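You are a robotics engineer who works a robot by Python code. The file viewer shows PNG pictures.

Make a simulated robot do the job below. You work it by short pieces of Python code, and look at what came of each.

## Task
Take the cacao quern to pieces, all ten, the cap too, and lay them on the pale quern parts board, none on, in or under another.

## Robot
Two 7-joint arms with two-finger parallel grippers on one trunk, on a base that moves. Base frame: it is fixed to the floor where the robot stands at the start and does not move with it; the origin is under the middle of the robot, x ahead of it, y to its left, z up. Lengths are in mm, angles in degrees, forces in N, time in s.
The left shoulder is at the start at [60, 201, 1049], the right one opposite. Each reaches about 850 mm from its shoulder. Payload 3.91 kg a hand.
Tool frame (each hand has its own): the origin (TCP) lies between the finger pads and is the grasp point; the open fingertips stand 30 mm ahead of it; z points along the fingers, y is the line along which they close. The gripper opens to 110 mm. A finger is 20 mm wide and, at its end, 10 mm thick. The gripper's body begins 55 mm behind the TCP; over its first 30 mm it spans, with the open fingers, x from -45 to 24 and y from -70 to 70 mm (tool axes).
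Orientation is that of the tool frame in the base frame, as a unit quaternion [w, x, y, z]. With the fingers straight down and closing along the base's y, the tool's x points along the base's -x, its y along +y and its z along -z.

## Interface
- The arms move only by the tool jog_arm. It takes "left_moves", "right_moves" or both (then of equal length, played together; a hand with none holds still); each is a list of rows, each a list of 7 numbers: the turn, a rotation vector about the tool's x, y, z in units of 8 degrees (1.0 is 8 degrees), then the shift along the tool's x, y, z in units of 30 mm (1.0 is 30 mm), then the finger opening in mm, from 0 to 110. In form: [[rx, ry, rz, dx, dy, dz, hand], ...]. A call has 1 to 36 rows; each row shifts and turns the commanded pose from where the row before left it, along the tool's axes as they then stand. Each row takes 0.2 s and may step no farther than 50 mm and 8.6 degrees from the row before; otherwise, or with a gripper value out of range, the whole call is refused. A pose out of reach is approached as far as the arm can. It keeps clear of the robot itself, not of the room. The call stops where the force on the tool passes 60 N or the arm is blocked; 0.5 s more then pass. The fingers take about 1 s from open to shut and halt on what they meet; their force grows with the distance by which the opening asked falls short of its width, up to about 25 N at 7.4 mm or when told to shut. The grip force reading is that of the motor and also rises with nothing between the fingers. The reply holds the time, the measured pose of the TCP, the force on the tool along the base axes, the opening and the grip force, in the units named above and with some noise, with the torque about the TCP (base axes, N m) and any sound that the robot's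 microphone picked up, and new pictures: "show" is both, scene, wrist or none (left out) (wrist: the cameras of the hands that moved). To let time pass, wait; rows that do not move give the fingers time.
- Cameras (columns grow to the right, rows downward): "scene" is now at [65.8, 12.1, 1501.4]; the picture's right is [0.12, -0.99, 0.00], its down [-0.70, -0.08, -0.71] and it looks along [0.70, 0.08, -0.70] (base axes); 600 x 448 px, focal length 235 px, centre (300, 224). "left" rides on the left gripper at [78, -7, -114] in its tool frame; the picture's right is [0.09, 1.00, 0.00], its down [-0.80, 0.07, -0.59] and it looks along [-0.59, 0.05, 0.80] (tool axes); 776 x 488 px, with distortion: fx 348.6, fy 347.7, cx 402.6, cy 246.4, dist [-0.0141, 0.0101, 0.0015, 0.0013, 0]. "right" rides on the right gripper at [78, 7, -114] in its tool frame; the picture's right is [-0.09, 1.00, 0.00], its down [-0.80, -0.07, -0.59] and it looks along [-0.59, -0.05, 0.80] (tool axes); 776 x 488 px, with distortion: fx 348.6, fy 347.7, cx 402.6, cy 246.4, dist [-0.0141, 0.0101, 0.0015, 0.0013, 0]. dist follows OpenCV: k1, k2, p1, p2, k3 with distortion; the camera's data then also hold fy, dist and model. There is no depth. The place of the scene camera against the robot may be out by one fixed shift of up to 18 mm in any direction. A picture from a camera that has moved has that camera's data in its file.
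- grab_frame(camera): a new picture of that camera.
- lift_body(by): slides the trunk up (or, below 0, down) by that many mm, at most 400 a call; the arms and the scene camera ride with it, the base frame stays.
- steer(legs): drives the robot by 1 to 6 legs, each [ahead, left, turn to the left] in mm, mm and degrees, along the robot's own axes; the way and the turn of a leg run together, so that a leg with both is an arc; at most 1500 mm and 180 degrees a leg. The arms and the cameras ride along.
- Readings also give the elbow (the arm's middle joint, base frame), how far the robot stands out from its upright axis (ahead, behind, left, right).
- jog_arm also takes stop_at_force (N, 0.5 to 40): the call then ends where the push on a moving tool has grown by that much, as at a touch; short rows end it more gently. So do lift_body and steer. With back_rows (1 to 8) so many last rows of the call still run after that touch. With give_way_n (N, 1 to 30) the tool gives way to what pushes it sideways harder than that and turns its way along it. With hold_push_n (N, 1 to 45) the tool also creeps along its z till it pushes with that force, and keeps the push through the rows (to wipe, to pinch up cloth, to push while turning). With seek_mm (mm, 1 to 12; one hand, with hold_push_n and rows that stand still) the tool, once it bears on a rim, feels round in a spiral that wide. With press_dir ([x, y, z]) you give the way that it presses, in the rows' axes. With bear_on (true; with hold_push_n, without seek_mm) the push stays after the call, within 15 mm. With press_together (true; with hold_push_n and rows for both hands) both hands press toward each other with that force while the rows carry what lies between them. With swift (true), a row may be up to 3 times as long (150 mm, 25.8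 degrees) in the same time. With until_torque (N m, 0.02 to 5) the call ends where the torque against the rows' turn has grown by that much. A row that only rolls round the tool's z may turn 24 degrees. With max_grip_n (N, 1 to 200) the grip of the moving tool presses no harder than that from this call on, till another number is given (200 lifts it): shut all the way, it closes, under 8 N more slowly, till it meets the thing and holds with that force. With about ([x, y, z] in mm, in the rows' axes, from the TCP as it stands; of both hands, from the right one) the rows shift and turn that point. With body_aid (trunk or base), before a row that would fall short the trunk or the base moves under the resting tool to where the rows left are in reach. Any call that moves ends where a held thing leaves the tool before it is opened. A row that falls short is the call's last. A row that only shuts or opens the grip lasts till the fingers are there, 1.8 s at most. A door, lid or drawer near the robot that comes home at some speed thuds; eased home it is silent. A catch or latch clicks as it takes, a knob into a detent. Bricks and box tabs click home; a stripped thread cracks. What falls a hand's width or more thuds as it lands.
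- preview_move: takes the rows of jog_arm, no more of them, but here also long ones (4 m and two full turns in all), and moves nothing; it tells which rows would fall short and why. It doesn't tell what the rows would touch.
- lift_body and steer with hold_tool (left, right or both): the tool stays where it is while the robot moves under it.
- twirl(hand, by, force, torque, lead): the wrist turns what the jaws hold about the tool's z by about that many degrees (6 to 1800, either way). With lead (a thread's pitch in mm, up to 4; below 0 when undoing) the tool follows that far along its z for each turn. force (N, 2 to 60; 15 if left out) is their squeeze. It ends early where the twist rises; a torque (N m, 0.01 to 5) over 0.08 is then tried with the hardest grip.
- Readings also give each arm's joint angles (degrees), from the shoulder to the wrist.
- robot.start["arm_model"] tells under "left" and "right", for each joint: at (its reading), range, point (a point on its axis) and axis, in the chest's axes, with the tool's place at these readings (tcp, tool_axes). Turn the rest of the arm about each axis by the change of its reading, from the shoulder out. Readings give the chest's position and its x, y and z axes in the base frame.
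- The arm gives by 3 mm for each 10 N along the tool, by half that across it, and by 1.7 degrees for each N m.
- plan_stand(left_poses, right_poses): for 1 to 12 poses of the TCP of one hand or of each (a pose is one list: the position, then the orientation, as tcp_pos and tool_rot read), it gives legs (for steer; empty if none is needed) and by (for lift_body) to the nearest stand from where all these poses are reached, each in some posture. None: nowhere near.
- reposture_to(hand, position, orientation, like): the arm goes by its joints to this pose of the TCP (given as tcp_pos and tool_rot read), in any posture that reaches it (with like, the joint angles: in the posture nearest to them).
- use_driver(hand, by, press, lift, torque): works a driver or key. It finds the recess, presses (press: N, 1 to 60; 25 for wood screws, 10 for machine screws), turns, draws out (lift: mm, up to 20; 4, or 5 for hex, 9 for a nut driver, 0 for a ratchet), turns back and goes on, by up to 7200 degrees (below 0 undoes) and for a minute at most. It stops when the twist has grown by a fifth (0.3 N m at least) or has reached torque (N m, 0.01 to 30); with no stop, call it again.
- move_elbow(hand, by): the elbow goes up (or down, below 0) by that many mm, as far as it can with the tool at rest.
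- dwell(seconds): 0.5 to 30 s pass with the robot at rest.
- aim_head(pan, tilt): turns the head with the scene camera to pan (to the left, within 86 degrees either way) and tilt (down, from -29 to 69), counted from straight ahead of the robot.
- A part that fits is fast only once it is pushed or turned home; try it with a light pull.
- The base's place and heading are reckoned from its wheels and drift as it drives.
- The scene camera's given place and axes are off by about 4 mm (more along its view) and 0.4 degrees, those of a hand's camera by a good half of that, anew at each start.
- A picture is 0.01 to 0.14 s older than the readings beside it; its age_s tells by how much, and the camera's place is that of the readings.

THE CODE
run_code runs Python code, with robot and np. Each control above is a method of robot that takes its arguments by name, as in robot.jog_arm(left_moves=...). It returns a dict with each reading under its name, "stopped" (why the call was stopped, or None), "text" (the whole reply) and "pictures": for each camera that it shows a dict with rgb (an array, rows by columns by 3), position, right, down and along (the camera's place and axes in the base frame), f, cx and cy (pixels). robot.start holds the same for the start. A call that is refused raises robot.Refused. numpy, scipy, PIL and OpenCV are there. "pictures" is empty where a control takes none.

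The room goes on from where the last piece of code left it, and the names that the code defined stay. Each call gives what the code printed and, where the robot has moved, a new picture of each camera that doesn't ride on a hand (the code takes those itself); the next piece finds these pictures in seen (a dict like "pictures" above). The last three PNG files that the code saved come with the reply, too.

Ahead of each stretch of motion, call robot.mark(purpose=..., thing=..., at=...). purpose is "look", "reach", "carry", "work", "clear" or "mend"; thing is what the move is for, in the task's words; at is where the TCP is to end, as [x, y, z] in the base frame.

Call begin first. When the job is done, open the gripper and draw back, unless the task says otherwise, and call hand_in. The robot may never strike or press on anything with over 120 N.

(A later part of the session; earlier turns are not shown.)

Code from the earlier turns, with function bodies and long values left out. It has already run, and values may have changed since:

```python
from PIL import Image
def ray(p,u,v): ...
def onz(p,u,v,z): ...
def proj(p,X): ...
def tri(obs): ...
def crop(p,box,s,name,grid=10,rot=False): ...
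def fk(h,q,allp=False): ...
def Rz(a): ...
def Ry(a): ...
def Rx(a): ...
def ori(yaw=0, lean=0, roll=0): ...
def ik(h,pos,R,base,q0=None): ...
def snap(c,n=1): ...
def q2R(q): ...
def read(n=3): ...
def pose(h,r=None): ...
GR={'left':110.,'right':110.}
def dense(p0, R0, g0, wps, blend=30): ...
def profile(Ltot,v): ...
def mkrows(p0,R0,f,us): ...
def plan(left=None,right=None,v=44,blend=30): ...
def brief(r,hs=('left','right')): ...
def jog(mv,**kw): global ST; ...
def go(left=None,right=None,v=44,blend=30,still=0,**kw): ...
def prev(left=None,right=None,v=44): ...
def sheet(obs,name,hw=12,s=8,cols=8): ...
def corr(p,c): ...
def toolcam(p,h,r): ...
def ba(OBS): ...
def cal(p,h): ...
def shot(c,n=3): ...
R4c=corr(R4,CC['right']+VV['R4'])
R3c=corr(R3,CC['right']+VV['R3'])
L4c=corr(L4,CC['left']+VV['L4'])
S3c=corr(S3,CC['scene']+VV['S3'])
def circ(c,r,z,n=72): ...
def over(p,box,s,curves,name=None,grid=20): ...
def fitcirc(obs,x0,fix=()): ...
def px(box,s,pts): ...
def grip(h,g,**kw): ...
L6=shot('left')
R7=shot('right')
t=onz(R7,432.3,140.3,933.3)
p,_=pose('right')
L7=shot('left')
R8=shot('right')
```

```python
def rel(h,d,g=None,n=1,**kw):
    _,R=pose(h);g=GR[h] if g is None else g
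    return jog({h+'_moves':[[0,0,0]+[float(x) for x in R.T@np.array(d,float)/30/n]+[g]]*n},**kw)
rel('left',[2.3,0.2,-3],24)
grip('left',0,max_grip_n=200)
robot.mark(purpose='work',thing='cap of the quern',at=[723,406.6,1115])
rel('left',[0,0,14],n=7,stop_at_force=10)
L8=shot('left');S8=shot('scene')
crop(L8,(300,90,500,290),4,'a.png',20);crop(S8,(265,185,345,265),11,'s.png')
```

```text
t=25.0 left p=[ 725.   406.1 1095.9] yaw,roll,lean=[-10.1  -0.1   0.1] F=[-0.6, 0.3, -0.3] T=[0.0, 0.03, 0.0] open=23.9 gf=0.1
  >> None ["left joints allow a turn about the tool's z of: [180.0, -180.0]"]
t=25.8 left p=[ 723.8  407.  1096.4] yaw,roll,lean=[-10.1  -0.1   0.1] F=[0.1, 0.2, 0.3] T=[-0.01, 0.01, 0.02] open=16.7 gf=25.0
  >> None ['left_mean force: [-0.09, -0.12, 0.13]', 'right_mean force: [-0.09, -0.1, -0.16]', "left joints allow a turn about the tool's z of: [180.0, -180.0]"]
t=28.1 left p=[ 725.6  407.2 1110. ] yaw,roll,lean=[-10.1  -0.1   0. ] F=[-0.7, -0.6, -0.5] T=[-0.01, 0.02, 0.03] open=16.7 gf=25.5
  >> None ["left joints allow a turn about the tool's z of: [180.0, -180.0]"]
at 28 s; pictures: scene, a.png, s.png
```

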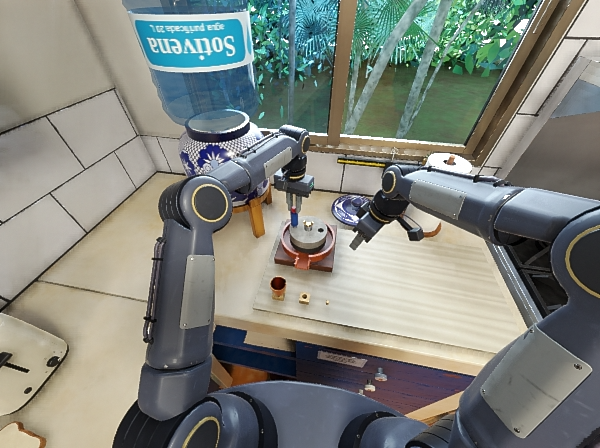

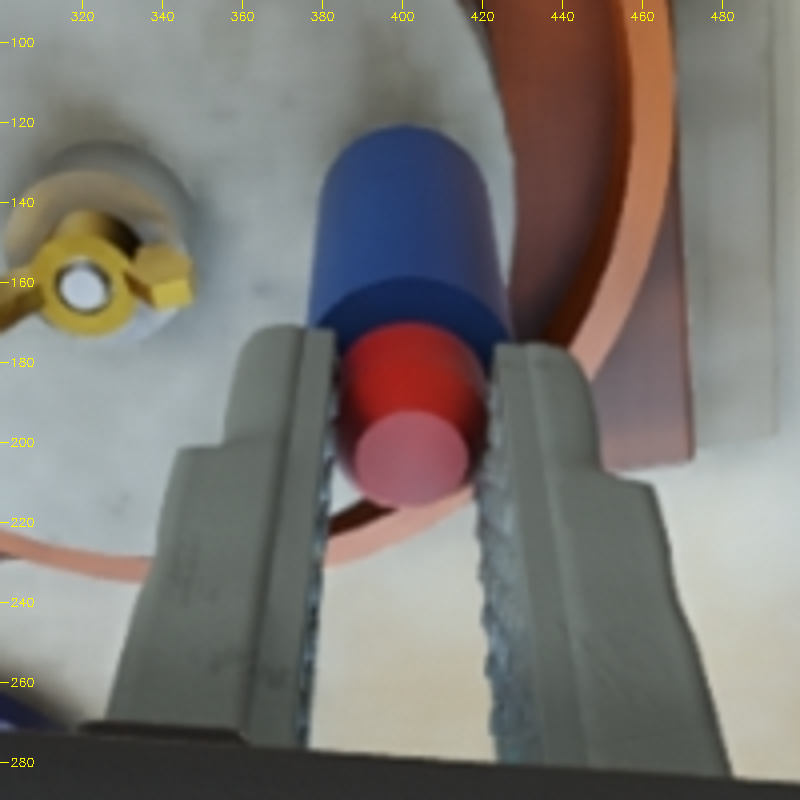

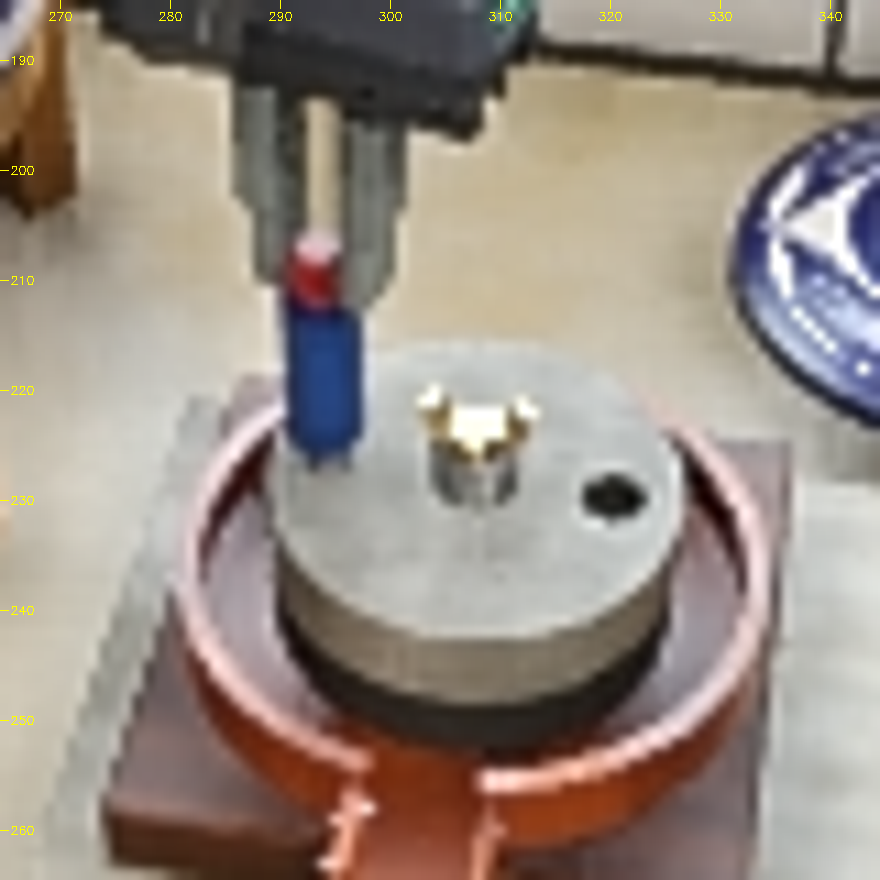

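```python
wl=[((724,407,1160),ori(-10)),((560,335,1125),ori(-76)),((519,319.3,1095),ori(-86)),((519,319.3,1068),ori(-86))]
prev(left=wl)
robot.mark(purpose='carry',thing='handle of the quern with its cap',at=[519,319.3,1025])
rel('left',[-1,0,20],n=3)
go(left=wl,v=38,blend=20)
L9=shot('left');S9=shot('scene');R9=shot('right')
crop(L9,(300,60,500,260),4,'a.png',20);crop(S9,(265,235,345,315),11,'s.png')
u,v=proj(R9,[519,319,990])[0].astype(int);crop(R9,(u-80,v-85,u+80,v+85),6,'b.png',20)
```

```text
every row is in reach
t=29.2 left p=[ 723.7  409.6 1130. ] yaw,roll,lean=[-10.1  -0.1   0.1] F=[1.1, -0.1, -1.7] T=[0.03, -0.03, -0.01] open=16.7 gf=24.4
  >> None ["left joints allow a turn about the tool's z of: [180.0, -180.0]"]
t=32.7 left p=[ 519.6  314.1 1067.3] yaw,roll,lean=[-85.9  -0.1   0.1] F=[-0.5, -0.3, -1.0] T=[0.05, -0.01, 0.0] open=16.7 gf=25.2
  >> None ["left joints allow a turn about the tool's z of: [150.0, -290.0]"]
at 33 s; pictures: scene, a.png, s.png, b.png
```

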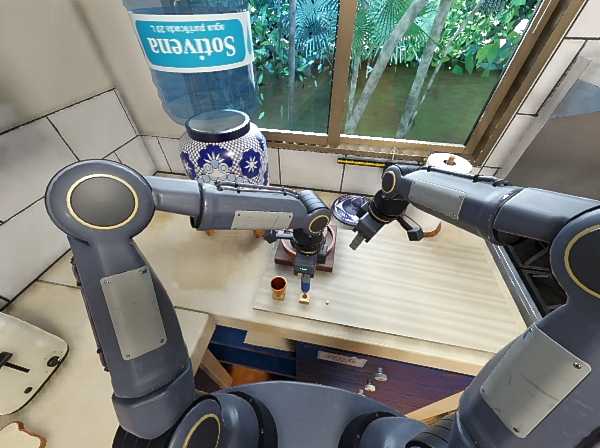

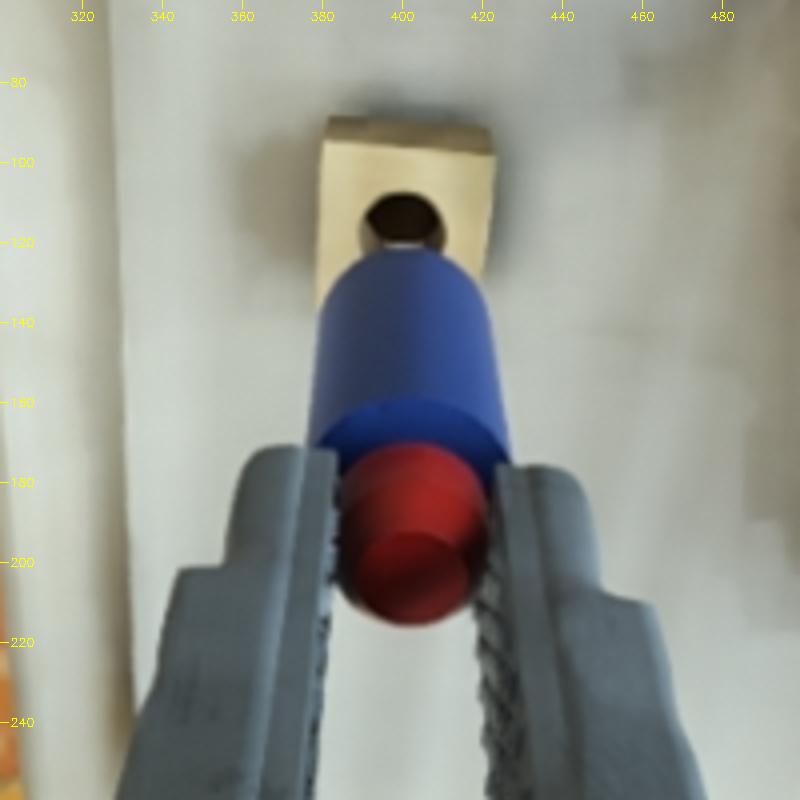

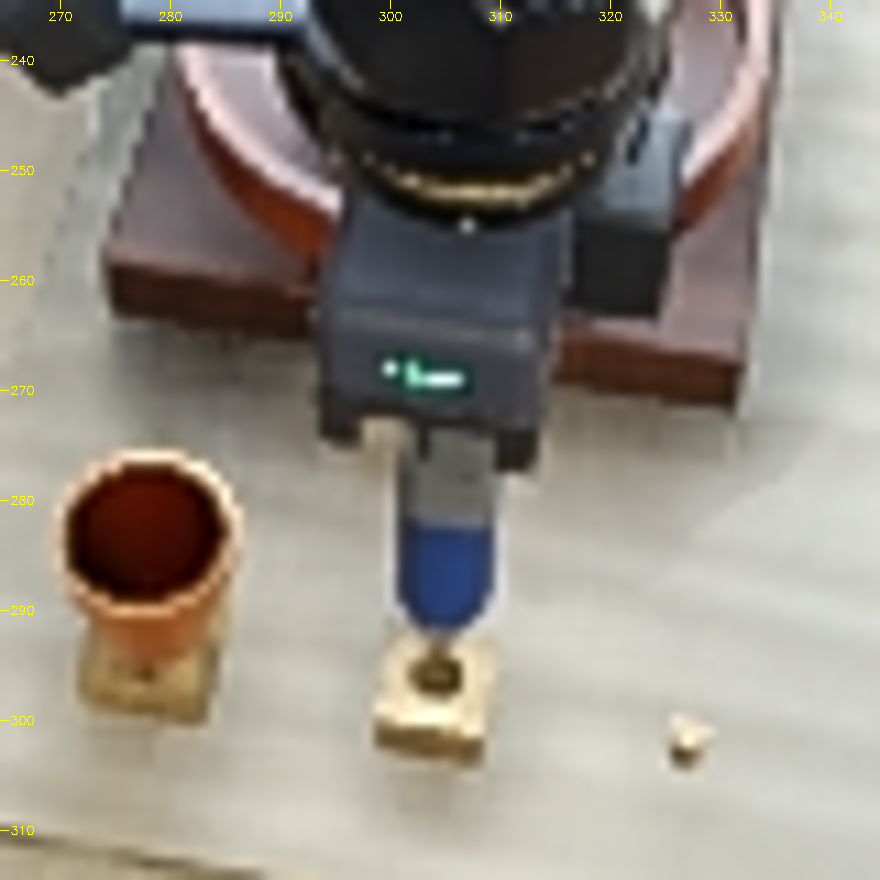

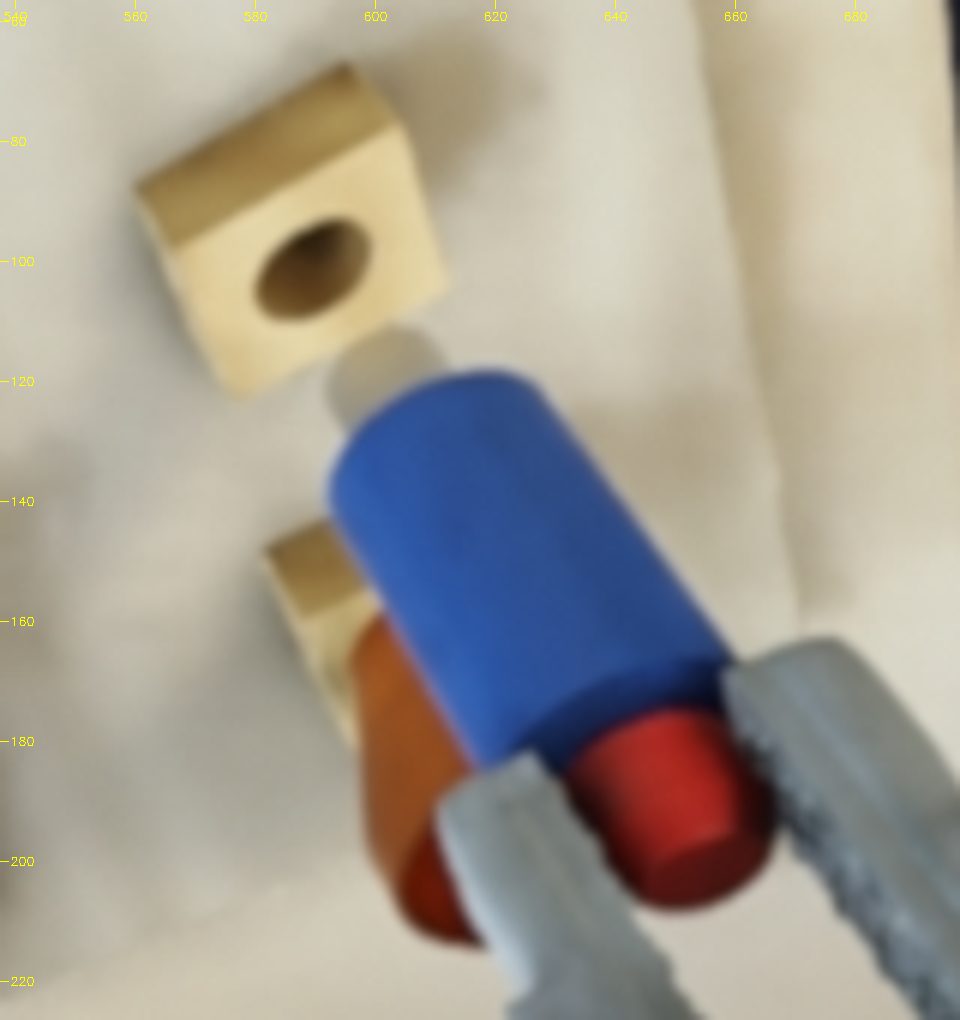

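```python
bx=(u-80,v-85)
print('hole',tri([(R9,)+px(bx,6,[(313,270)])[0],(L9,400.2,117.5)]), fitcirc([(R9,px(bx,6,[(256,290),(335,218),(371,248),(292,322)])),(L9,px((300,60),4,[(404,190),(361,232),(446,232)]))],[519,319,7,933]))
print('foot',fitcirc([(R9,px(bx,6,[(328,388),(352,347),(400,326),(428,336)])),(L9,px((300,60),4,[(403,242),(388,246),(418,247)]))],[519,315,6,960]))
print('sleeve bottom',fitcirc([(R9,px(bx,6,[(329,487),(352,430),(420,384),(490,369),(530,380)])),(L9,px((300,60),4,[(405,249),(342,275),(468,280)]))],[519,315,12.5,980]))
print('sleeve top',fitcirc([(R9,px(bx,6,[(510,752),(580,695),(660,662),(715,658)])),(L9,px((300,60),4,[(410,397),(330,432),(490,436)]))],[519,315,12.5,1035]))
print('cap top',tri([(R9,)+px(bx,6,[(707,866)])[0],(L9,402.5,204.5)]))
print(pose('left')[0])
```

```text
hole (array([518.8, 317.3, 933.6]), [0.7, 0.7]) (array([519. , 317.2,   7.5, 934.1]), array([ 0.5, -0.1, -0.7,  0.5, -0.1,  0.7, -0.9]))
foot (array([519.7, 317.1,   6.3, 959.5]), array([ 0.2,  0. , -0.1, -0.2,  0.2,  0.5, -0.6]))
sleeve bottom (array([520. , 316.3,  12.2, 979.3]), array([ 0.5,  0.7, -0.4, -0.6, -0.2, -0. ,  1. , -1. ]))
sleeve top (array([ 520.7,  316.3,   12.5, 1034.6]), array([ 0.9, -0.2, -0.3, -0.2,  0.2,  0.4, -0.8]))
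cap top (array([ 520.9,  316. , 1053. ]), [0.5, 0.5])
[ 519.6  314.1 1067.3]
at 33 s; pictures: none, as the robot has not moved
```

```python
RG=ori(94,55);G=np.array([519,318,958.])-15*RG[:,2]
pl,Rl=pose('left')
wr=[(G-120*RG[:,2]+[20,0,15],ori(88,48),48),(G-58*RG[:,2],RG,48)]
wl=[(pl+[-0.7,0,-21],Rl)]
prev(left=wl,right=wr)
go(left=wl,right=wr,v=36)
L10=shot('left');R10=shot('right')
crop(L10,(340,80,460,200),7,'a.png',10)
u,v=proj(R10,[519,318,950])[0].astype(int);bx=(u-80,v-85);crop(R10,(u-80,v-85,u+80,v+85),6,'b.png',20);Image.fromarray(R10['rgb']).save('c.png')
```

```text
every row is in reach
t=35.3 left p=[ 518.6  316.1 1046.6] yaw,roll,lean=[-85.8  -0.1  -0.1] F=[-0.3, -0.1, -0.2] T=[-0.02, -0.02, 0.0] open=16.7 gf=24.7
t=35.3 right p=[ 524.2  260.4 1002.1] yaw,roll,lean=[93.7 -0.2 54.9] F=[0.7, -0.2, 0.1] T=[-0.01, 0.01, 0.01] open=48.4 gf=0.2
  >> None ["left joints allow a turn about the tool's z of: [150.0, -290.0]", "right joints allow a turn about the tool's z of: [320.0, -140.0]"]
at 35 s; pictures: scene, a.png, b.png, c.png
```

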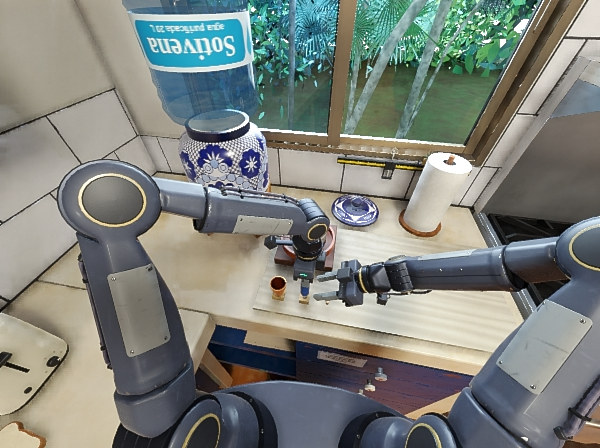

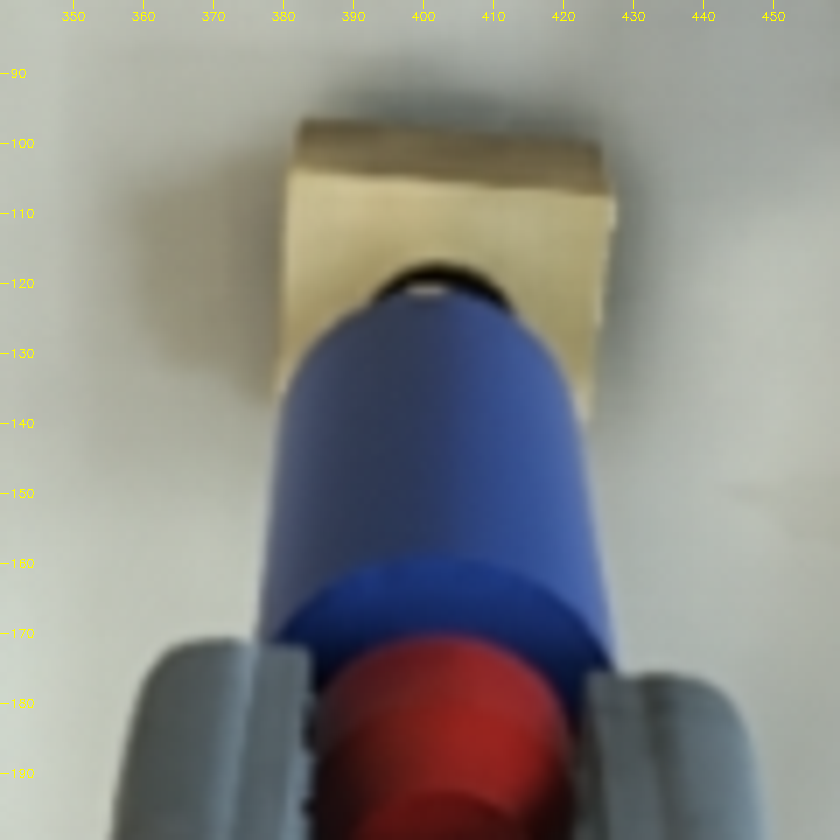

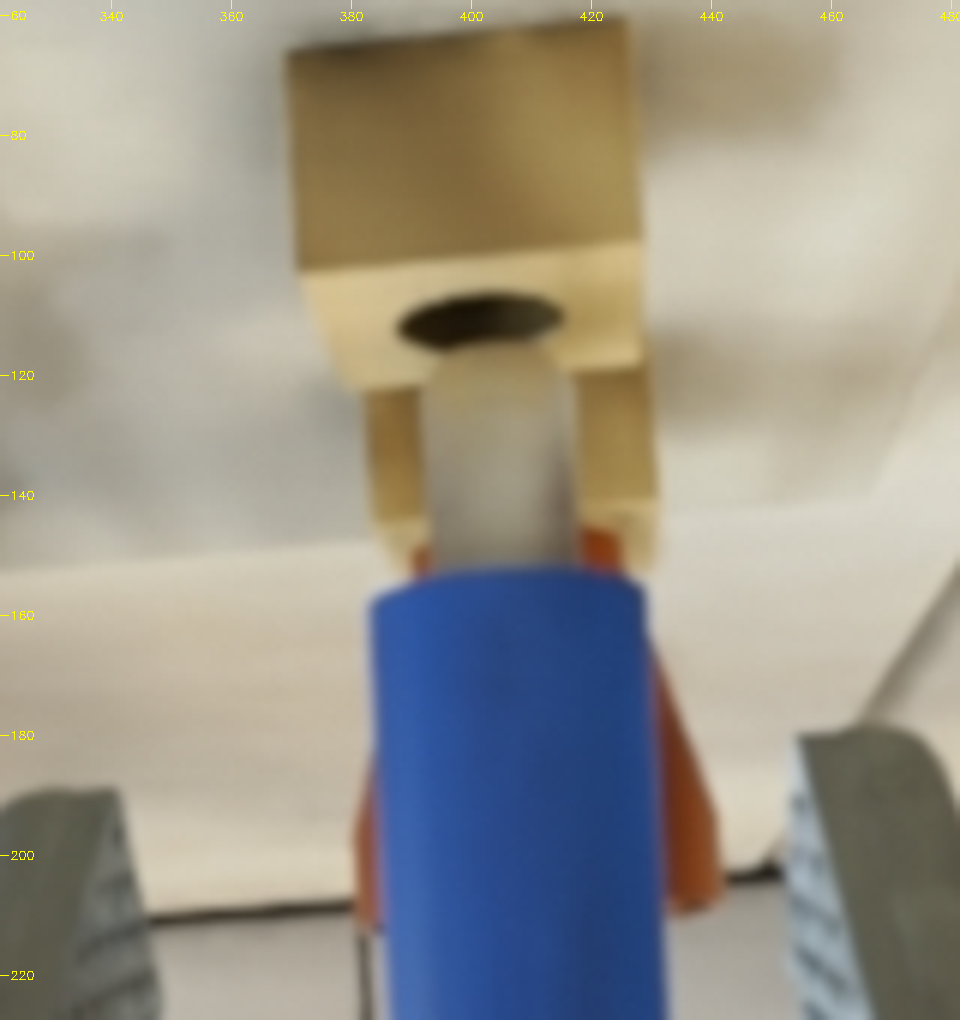

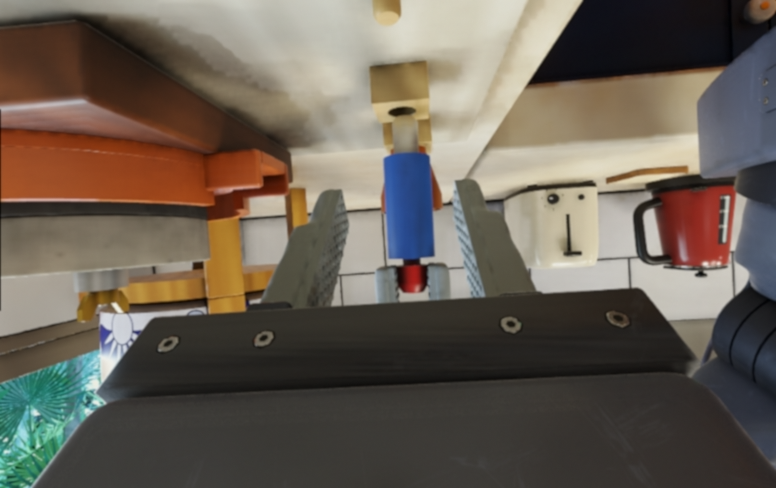

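```python
crop(R10,(40,235,170,340),8,'a.png',10)
crop(R10,(365,235,460,305),10,'b.png',10)
pl,Rl=pose('left')
go(left=[(pl+[0.8,-0.7,-3],Rl),(pl+[0.8,-0.7,-29],Rl)],v=5,stop_at_force=4)
R11=shot('right');crop(R11,(310,50,500,290),4,'c.png',20)
```

```text
t=37.4 left p=[ 518.   315.8 1023. ] yaw,roll,lean=[-85.9  -0.1  -0.1] F=[0.5, 0.8, -0.4] T=[0.02, 0.0, 0.02] open=16.7 gf=25.0
  >> stopped in row 8 (left hand): the force on the tool changed by as much as was asked; the commanded pose now lies on the row's line, as far along as the tool got ["left joints allow a turn about the tool's z of: [150.0, -290.0]", "stopped in row 8 (left hand): the force on the tool changed by as much as was asked; the commanded pose now lies on the row's line, as far along as the tool got"]
at 37 s; pictures: scene, a.png, b.png, c.png
```

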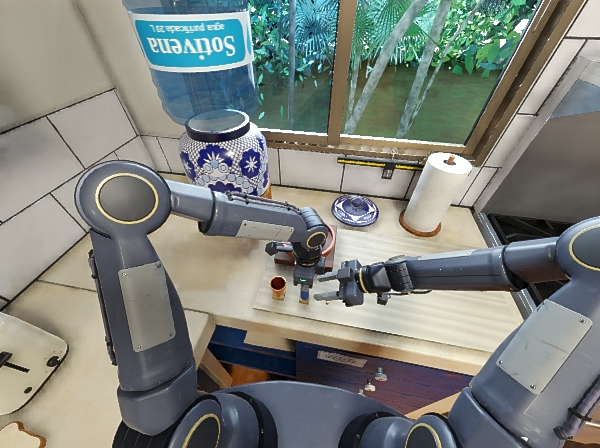

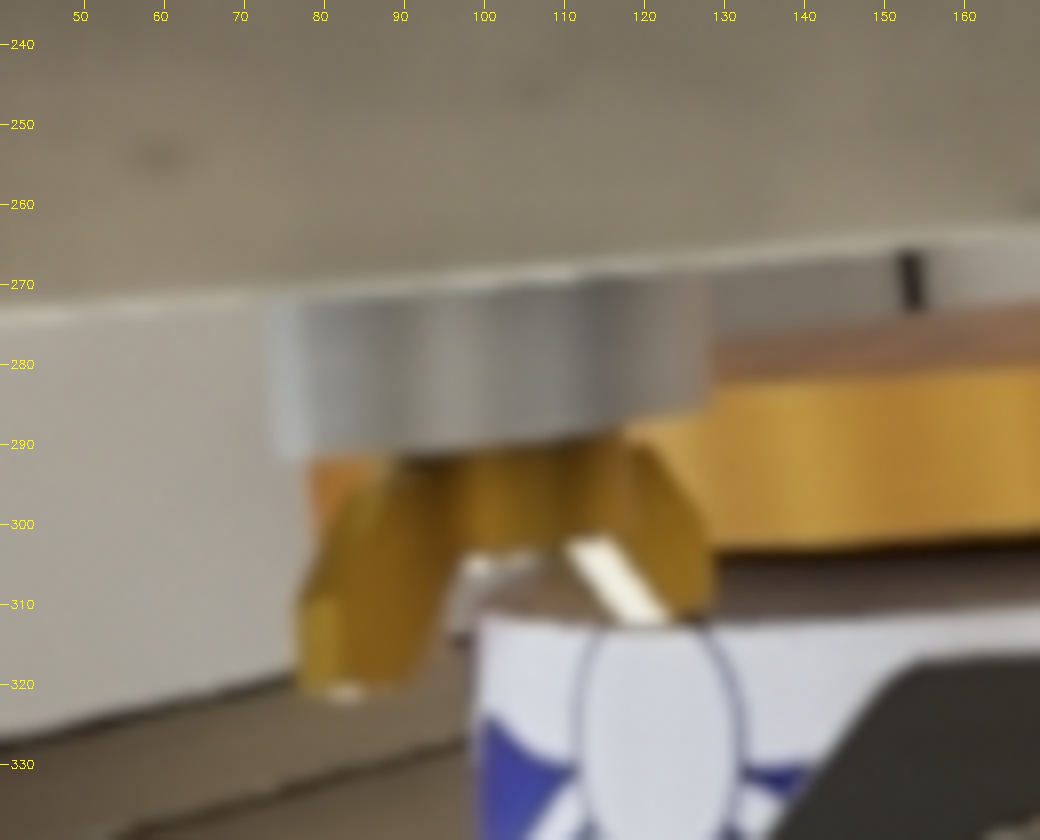

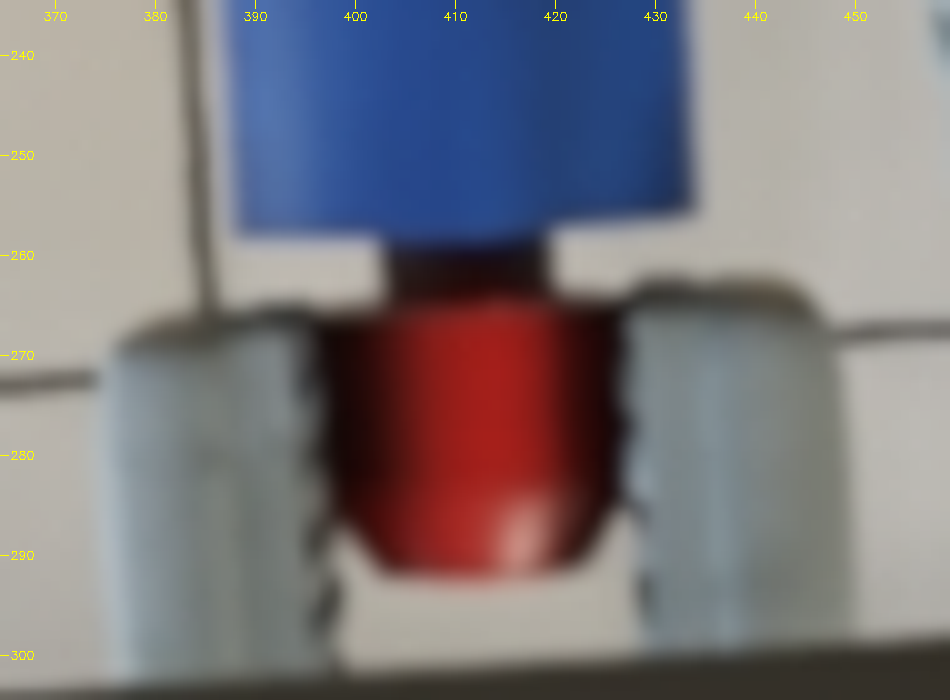

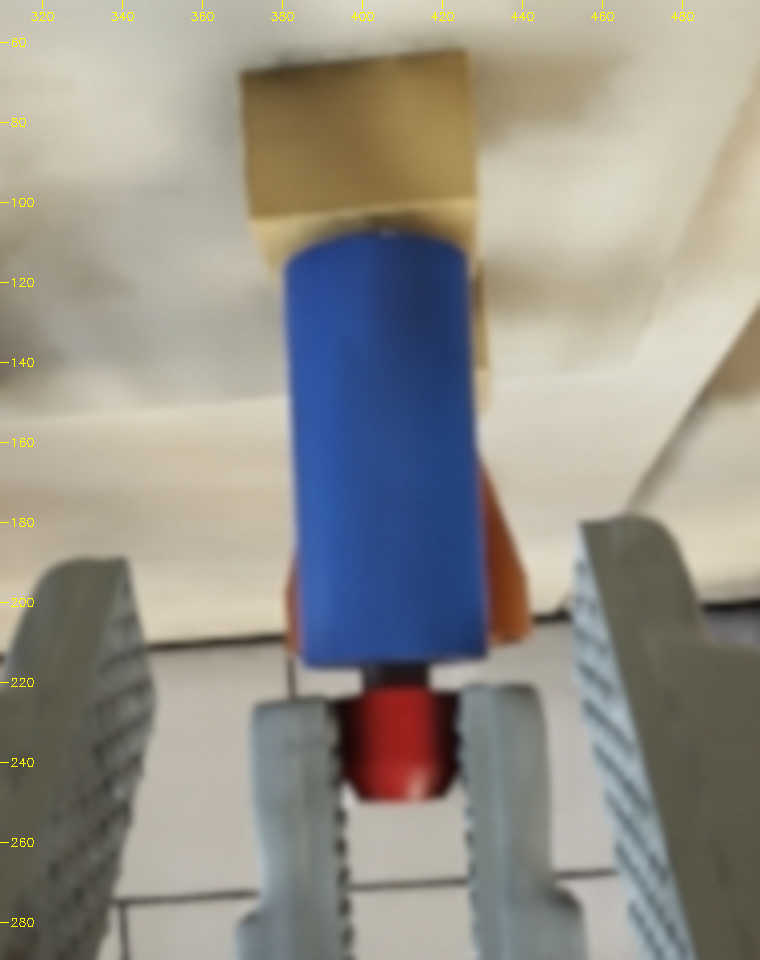

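```python
def ony(p,u,v,y):
    o,d=ray(p,u,v);return o+d*(y-o[1])/d[1]
c1=ony(R11,405.8,165,317.8);print(c1,ony(R11,408,215,317.8))
G=np.array([c1[0],317.8,958.])-15*RG[:,2]
robot.mark(purpose='reach',thing='grip of the quern handle',at=[float(x) for x in G])
go(right=[(G,RG,38)],v=24)
R12=shot('right');crop(R12,(310,90,500,305),4,'c.png',20)
pr,Rr=pose('right');print(Rr.T@(np.array([c1[0],317.8,958.])-pr))
```

```text
[518.04507662 317.8        961.43282593] [518.65833304 317.8        989.22305043]
t=38.6 right p=[520.  304.7 966. ] yaw,roll,lean=[93.7 -0.  54.8] F=[0.0, -0.5, -0.6] T=[-0.02, 0.02, 0.04] open=39.2 gf=0.0
  >> None ["right joints allow a turn about the tool's z of: [320.0, -150.0]"]
[-1.06282824  1.10071732 15.39774473]
at 39 s; pictures: scene, c.png
```

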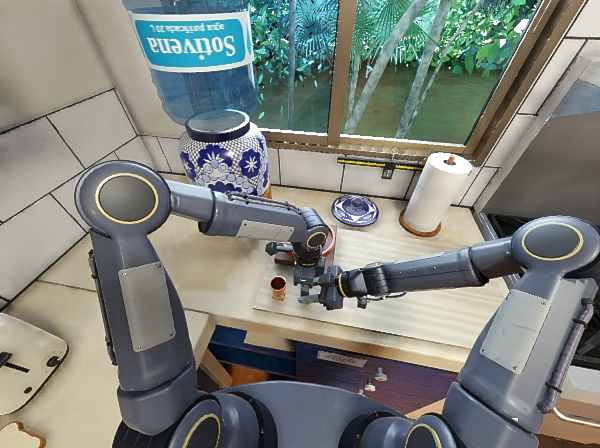

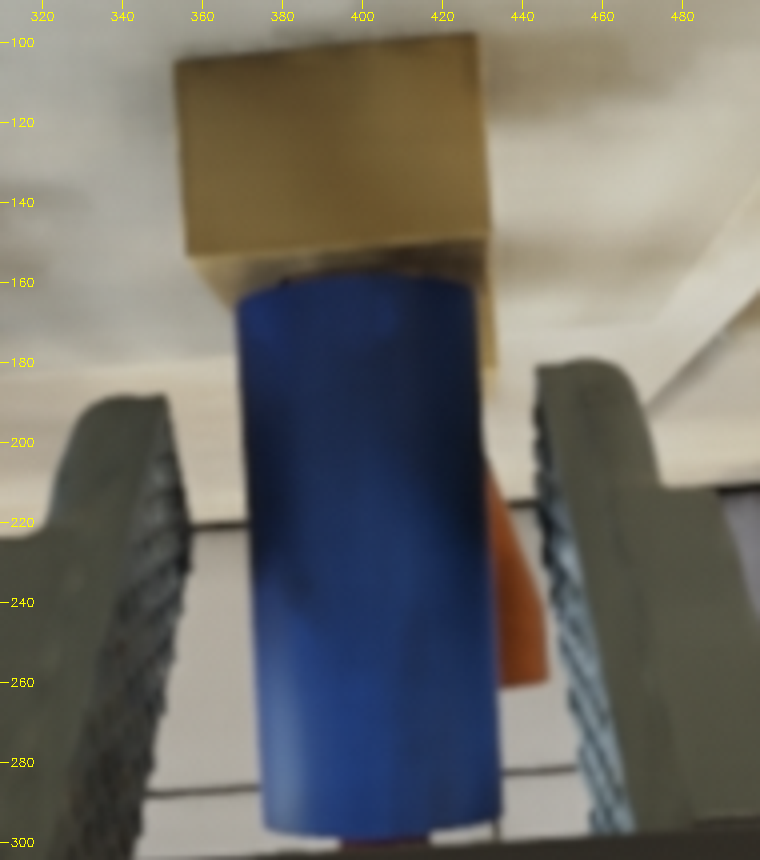

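```python
grip('right',0,max_grip_n=200)
robot.mark(purpose='work',thing='cap of the quern',at=[518,316,1050])
r=rel('left',[0,0,26],n=10,stop_at_force=20)
brief(r,['right'])
L13=shot('left');R13=shot('right')
crop(L13,(320,80,480,240),5,'a.png',20);crop(R13,(310,90,500,305),4,'c.png',20)
```

```text
t=39.3 right p=[520.2 305.2 965.3] yaw,roll,lean=[93.8 -0.1 55. ] F=[-0.1, 0.7, 0.9] T=[0.02, 0.02, 0.02] open=24.2 gf=24.5
  >> None ['left_mean force: [0.1, 0.32, -0.7]', 'right_mean force: [0.23, 0.11, 0.04]', "right joints allow a turn about the tool's z of: [320.0, -150.0]"]
t=41.7 left p=[ 517.6  315.5 1048.5] yaw,roll,lean=[-85.9  -0.1  -0.1] F=[-0.1, 0.7, -0.5] T=[-0.01, 0.01, 0.02] open=16.7 gf=25.2
  >> None ["left joints allow a turn about the tool's z of: [150.0, -290.0]", 'heard: pop']
t=41.7 right p=[520.7 305.  965.2] yaw,roll,lean=[94.   0.  54.8] F=[0.2, -0.5, 1.0] T=[0.01, -0.01, 0.03] open=24.1 gf=25.5
  >> None ["left joints allow a turn about the tool's z of: [150.0, -290.0]", 'heard: pop']
at 42 s; pictures: scene, a.png, c.png
```

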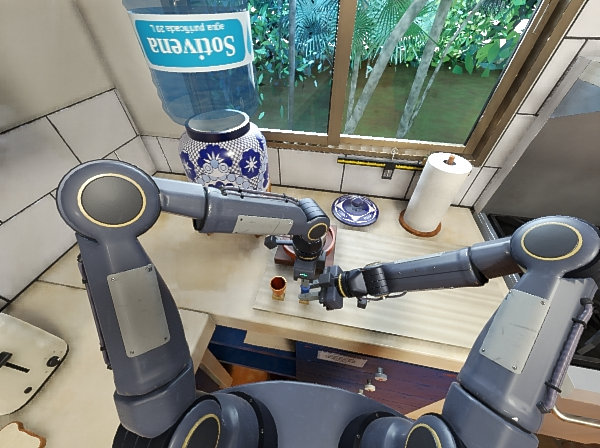

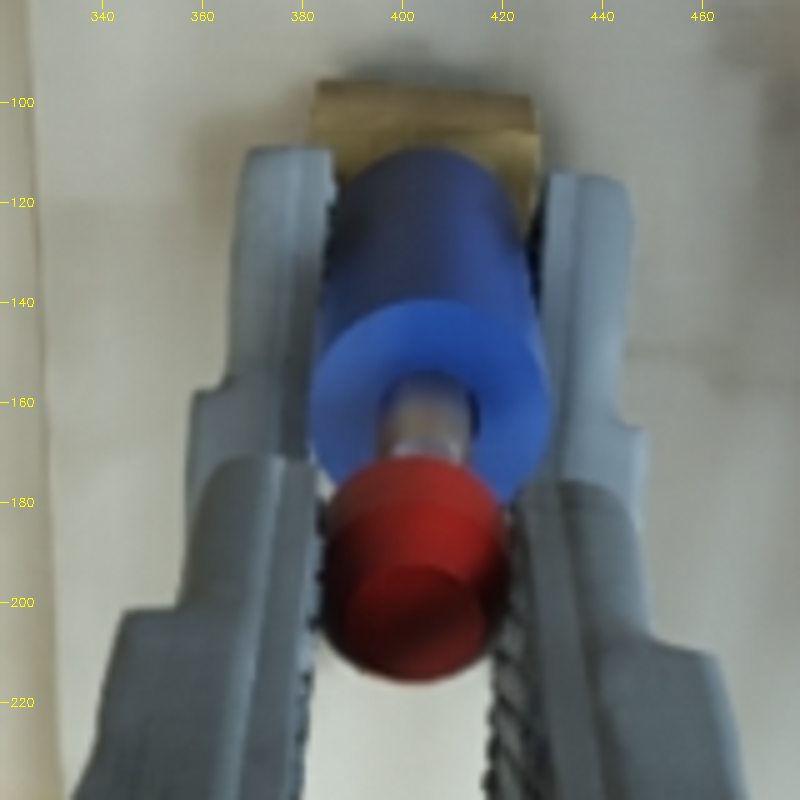

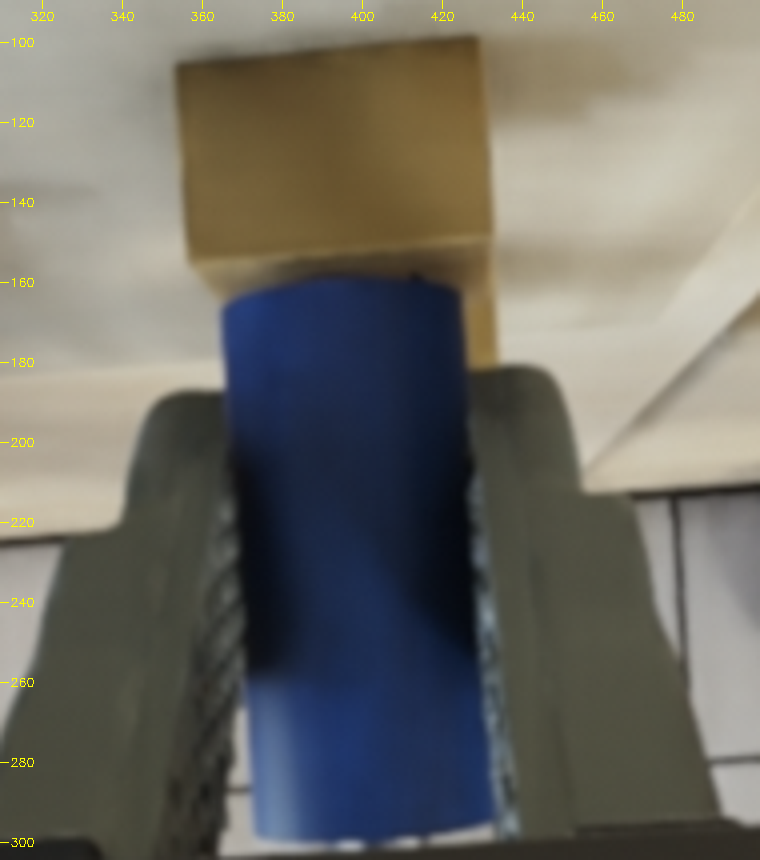

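```python
pl,Rl=pose('left');pr,Rr=pose('right')
wl=[(pl+[8,18,14],ori(-80)),((572,432,1030),ori(-20)),((572,432,953),ori(-20))]
wr=[(pr+[-0.5,0,15],Rr)]
prev(left=wl,right=wr)
robot.mark(purpose='carry',thing='cap of the quern',at=[572,432,944])
go(left=wl,right=wr,v=42)
go(left=[((572,432,938),ori(-20))],v=4,stop_at_force=3)
L14=shot('left');R14=shot('right')
Image.fromarray(L14['rgb']).save('a.png');crop(R14,(310,60,500,305),4,'c.png',20)
```

```text
every row is in reach
t=44.8 left p=[573.6 431.9 953.4] yaw,roll,lean=[-19.9   0.   -0. ] F=[-0.5, -0.5, 0.3] T=[0.01, 0.02, 0.0] open=16.7 gf=25.0
t=44.8 right p=[518.  307.5 983. ] yaw,roll,lean=[93.8 -0.1 54.9] F=[0.7, 1.6, -0.1] T=[-0.01, 0.02, -0.02] open=24.1 gf=25.1
  >> None ["left joints allow a turn about the tool's z of: [200.0, -240.0]", "right joints allow a turn about the tool's z of: [320.0, -150.0]"]
t=46.5 left p=[572.3 432.8 942.4] yaw,roll,lean=[-19.9  -0.   -0.1] F=[-0.1, -0.5, 0.1] T=[0.0, 0.03, -0.01] open=16.7 gf=24.4
  >> stopped in row 6 (left hand): the force on the tool changed by as much as was asked; the commanded pose now lies on the row's line, as far along as the tool got ["left joints allow a turn about the tool's z of: [200.0, -240.0]", "stopped in row 6 (left hand): the force on the tool changed by as much as was asked; the commanded pose now lies on the row's line, as far along as the tool got"]
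at 47 s; pictures: scene, a.png, c.png
```

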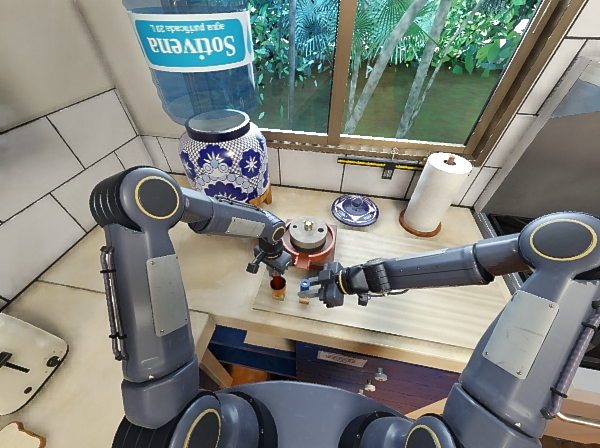

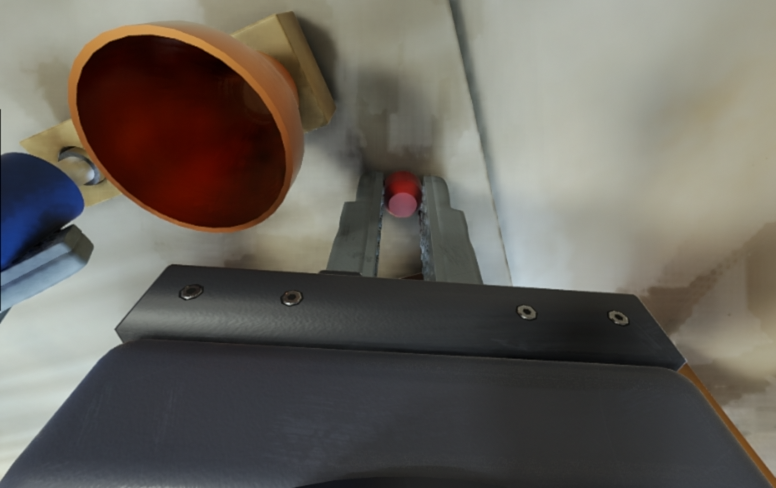

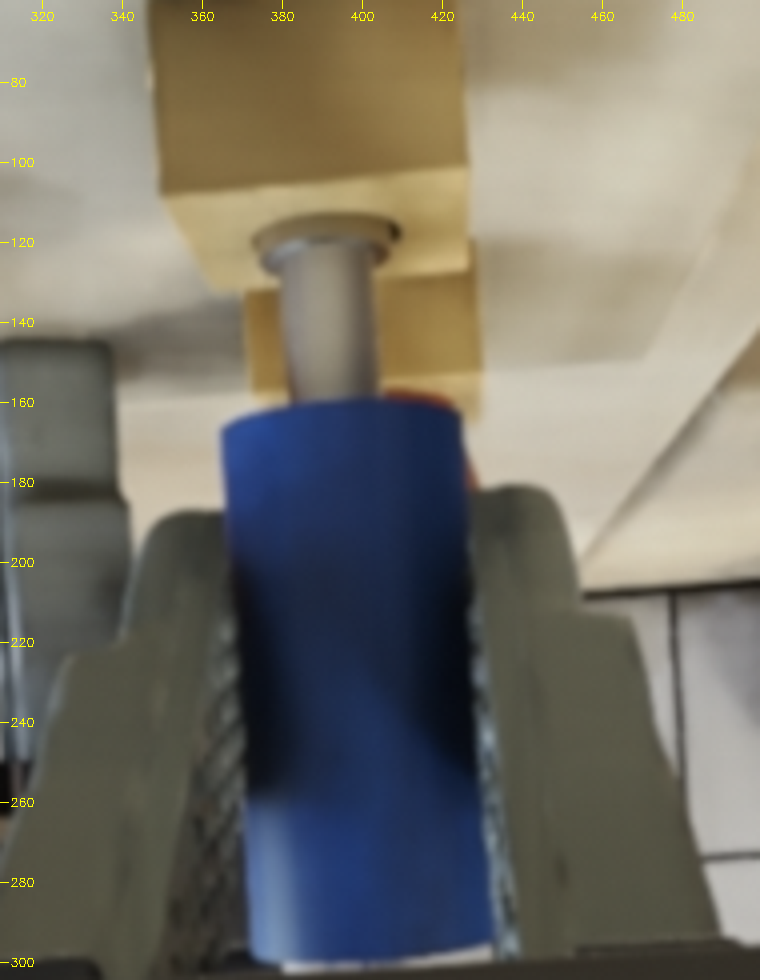

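```python
w1=onz(L6,304.5,155.5,1042);w2=onz(L6,349,149,1042);print(w1,w2,np.degrees(np.arctan2(*(w2-w1)[[1,0]])))
robot.mark(purpose='clear',thing='cap of the quern',at=[572,432,1060])
grip('left',32)
pl,Rl=pose('left');pr,Rr=pose('right')
wl=[(pl+[0,0,90],ori(-20),32),((660,385,1125),ori(-75),34),((726,360.2,1110),ori(-96),34),((726,360.2,1085),ori(-96),34)]
wr=[(pr+[1,-1.5,66],Rr)]
prev(left=wl,right=wr)
robot.mark(purpose='carry',thing='grip of the quern handle',at=[576,282,943])
go(left=wl,right=wr,v=40)
R15=shot('right');L15=shot('left')
crop(R15,(310,0,500,305),3,'c.png',20)
_=over(L15,(300,70,500,270),5,[circ((726,360.2),14,1008,24),circ((726,360.2),14,1022,24),circ((726,360.2),8,1033,24)],'b.png')
```

```text
[ 727.31802749  345.9957657  1042.        ] [ 725.62160826  374.40235787 1042.        ] 93.41759970271868
t=47.3 left p=[572.2 432.5 942.3] yaw,roll,lean=[-19.9  -0.   -0.1] F=[-1.2, 0.4, 1.5] T=[0.0, -0.03, 0.01] open=31.6 gf=0.1
  >> None ['left_mean force: [-0.13, 0.02, 1.27]', 'right_mean force: [0.27, -0.36, -0.42]', "left joints allow a turn about the tool's z of: [200.0, -240.0]"]
every row is in reach
t=51.0 left p=[ 724.   359.2 1083.1] yaw,roll,lean=[-96.2   0.2  -0.1] F=[0.6, -0.6, 0.6] T=[0.01, 0.04, -0.04] open=34.4 gf=0.0
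t=51.0 right p=[ 518.6  305.9 1048.9] yaw,roll,lean=[94.   0.  54.8] F=[0.7, -0.4, -0.2] T=[0.0, -0.01, -0.02] open=24.1 gf=25.0
  >> None ["left joints allow a turn about the tool's z of: [100.0, -260.0]", "right joints allow a turn about the tool's z of: [310.0, -150.0]"]
at 51 s; pictures: scene, c.png, b.png
```

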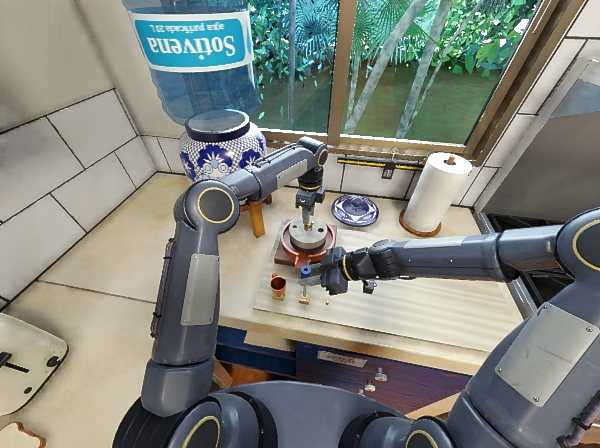

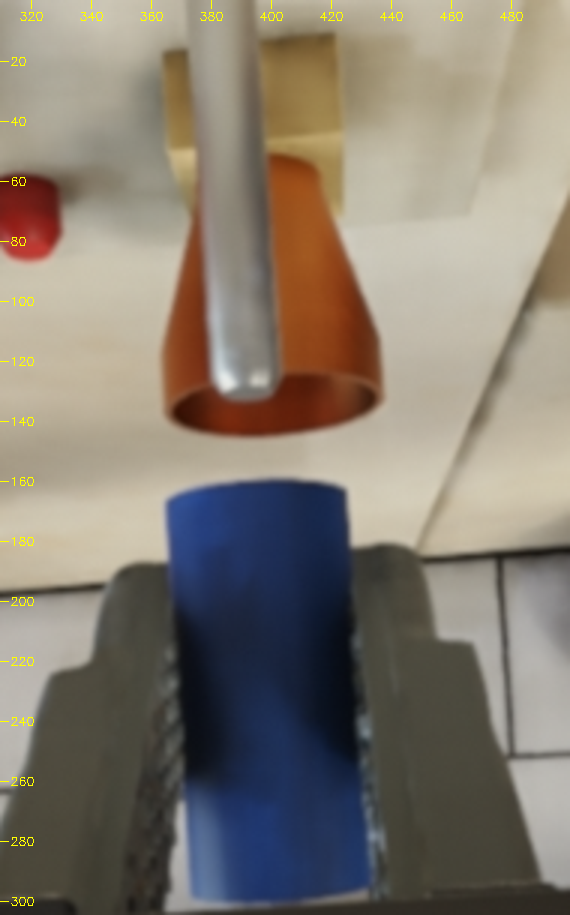

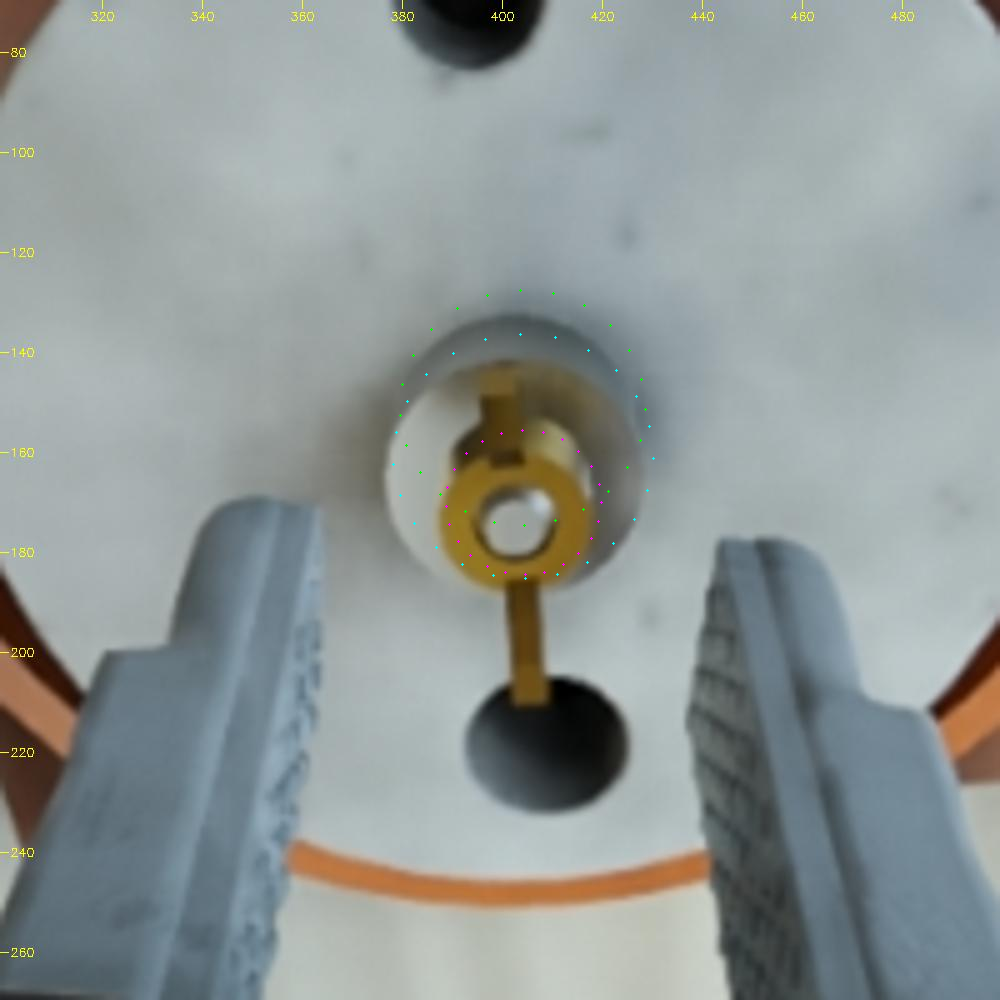

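```python
def zaxis(p,u,v,c):
    o,d=ray(p,u,v);t=(np.array(c[:2])-o[:2])@d[:2]/(d[:2]@d[:2]);return (o+t*d).round(1)
print([zaxis(R10,u,v,(726,360)) for u,v in [(101,269.3),(101.5,289.3),(103,303.6),(103.5,316.5)]])
print('sleeve bottom',ony(R15,395,164,318.5),pose('right')[0])
pr,Rr=pose('right')
go(right=[((576,282,1048),Rr),((576,282,953),Rr)],v=36,blend=22)
go(right=[((576,282,938),Rr)],v=4,stop_at_force=3)
R16=shot('right');Image.fromarray(R16['rgb']).save('a.png')
```

```text
[array([ 725.6,  360.4, 1009.5]), array([ 726. ,  360. , 1022.9]), array([ 725.9,  360.1, 1032.7]), array([ 726.1,  359.9, 1041.3])]
sleeve bottom [ 519.01169784  318.5        1018.21414886] [ 518.6  305.9 1048.9]
t=52.8 right p=[577.2 282.5 952.2] yaw,roll,lean=[93.7 -0.  55.1] F=[0.3, -0.2, -0.1] T=[-0.01, 0.01, -0.01] open=24.1 gf=24.9
  >> None ["right joints allow a turn about the tool's z of: [320.0, -130.0]"]
t=54.3 right p=[576.1 280.5 943.1] yaw,roll,lean=[93.8 -0.1 54.9] F=[-0.8, 0.3, 0.9] T=[0.0, 0.03, 0.0] open=24.1 gf=25.2
  >> stopped in row 5 (right hand): the force on the tool changed by as much as was asked; the commanded pose now lies on the row's line, as far along as the tool got ["right joints allow a turn about the tool's z of: [320.0, -130.0]", "stopped in row 5 (right hand): the force on the tool changed by as much as was asked; the commanded pose now lies on the row's line, as far along as the tool got"]
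at 54 s; pictures: scene, a.png
```

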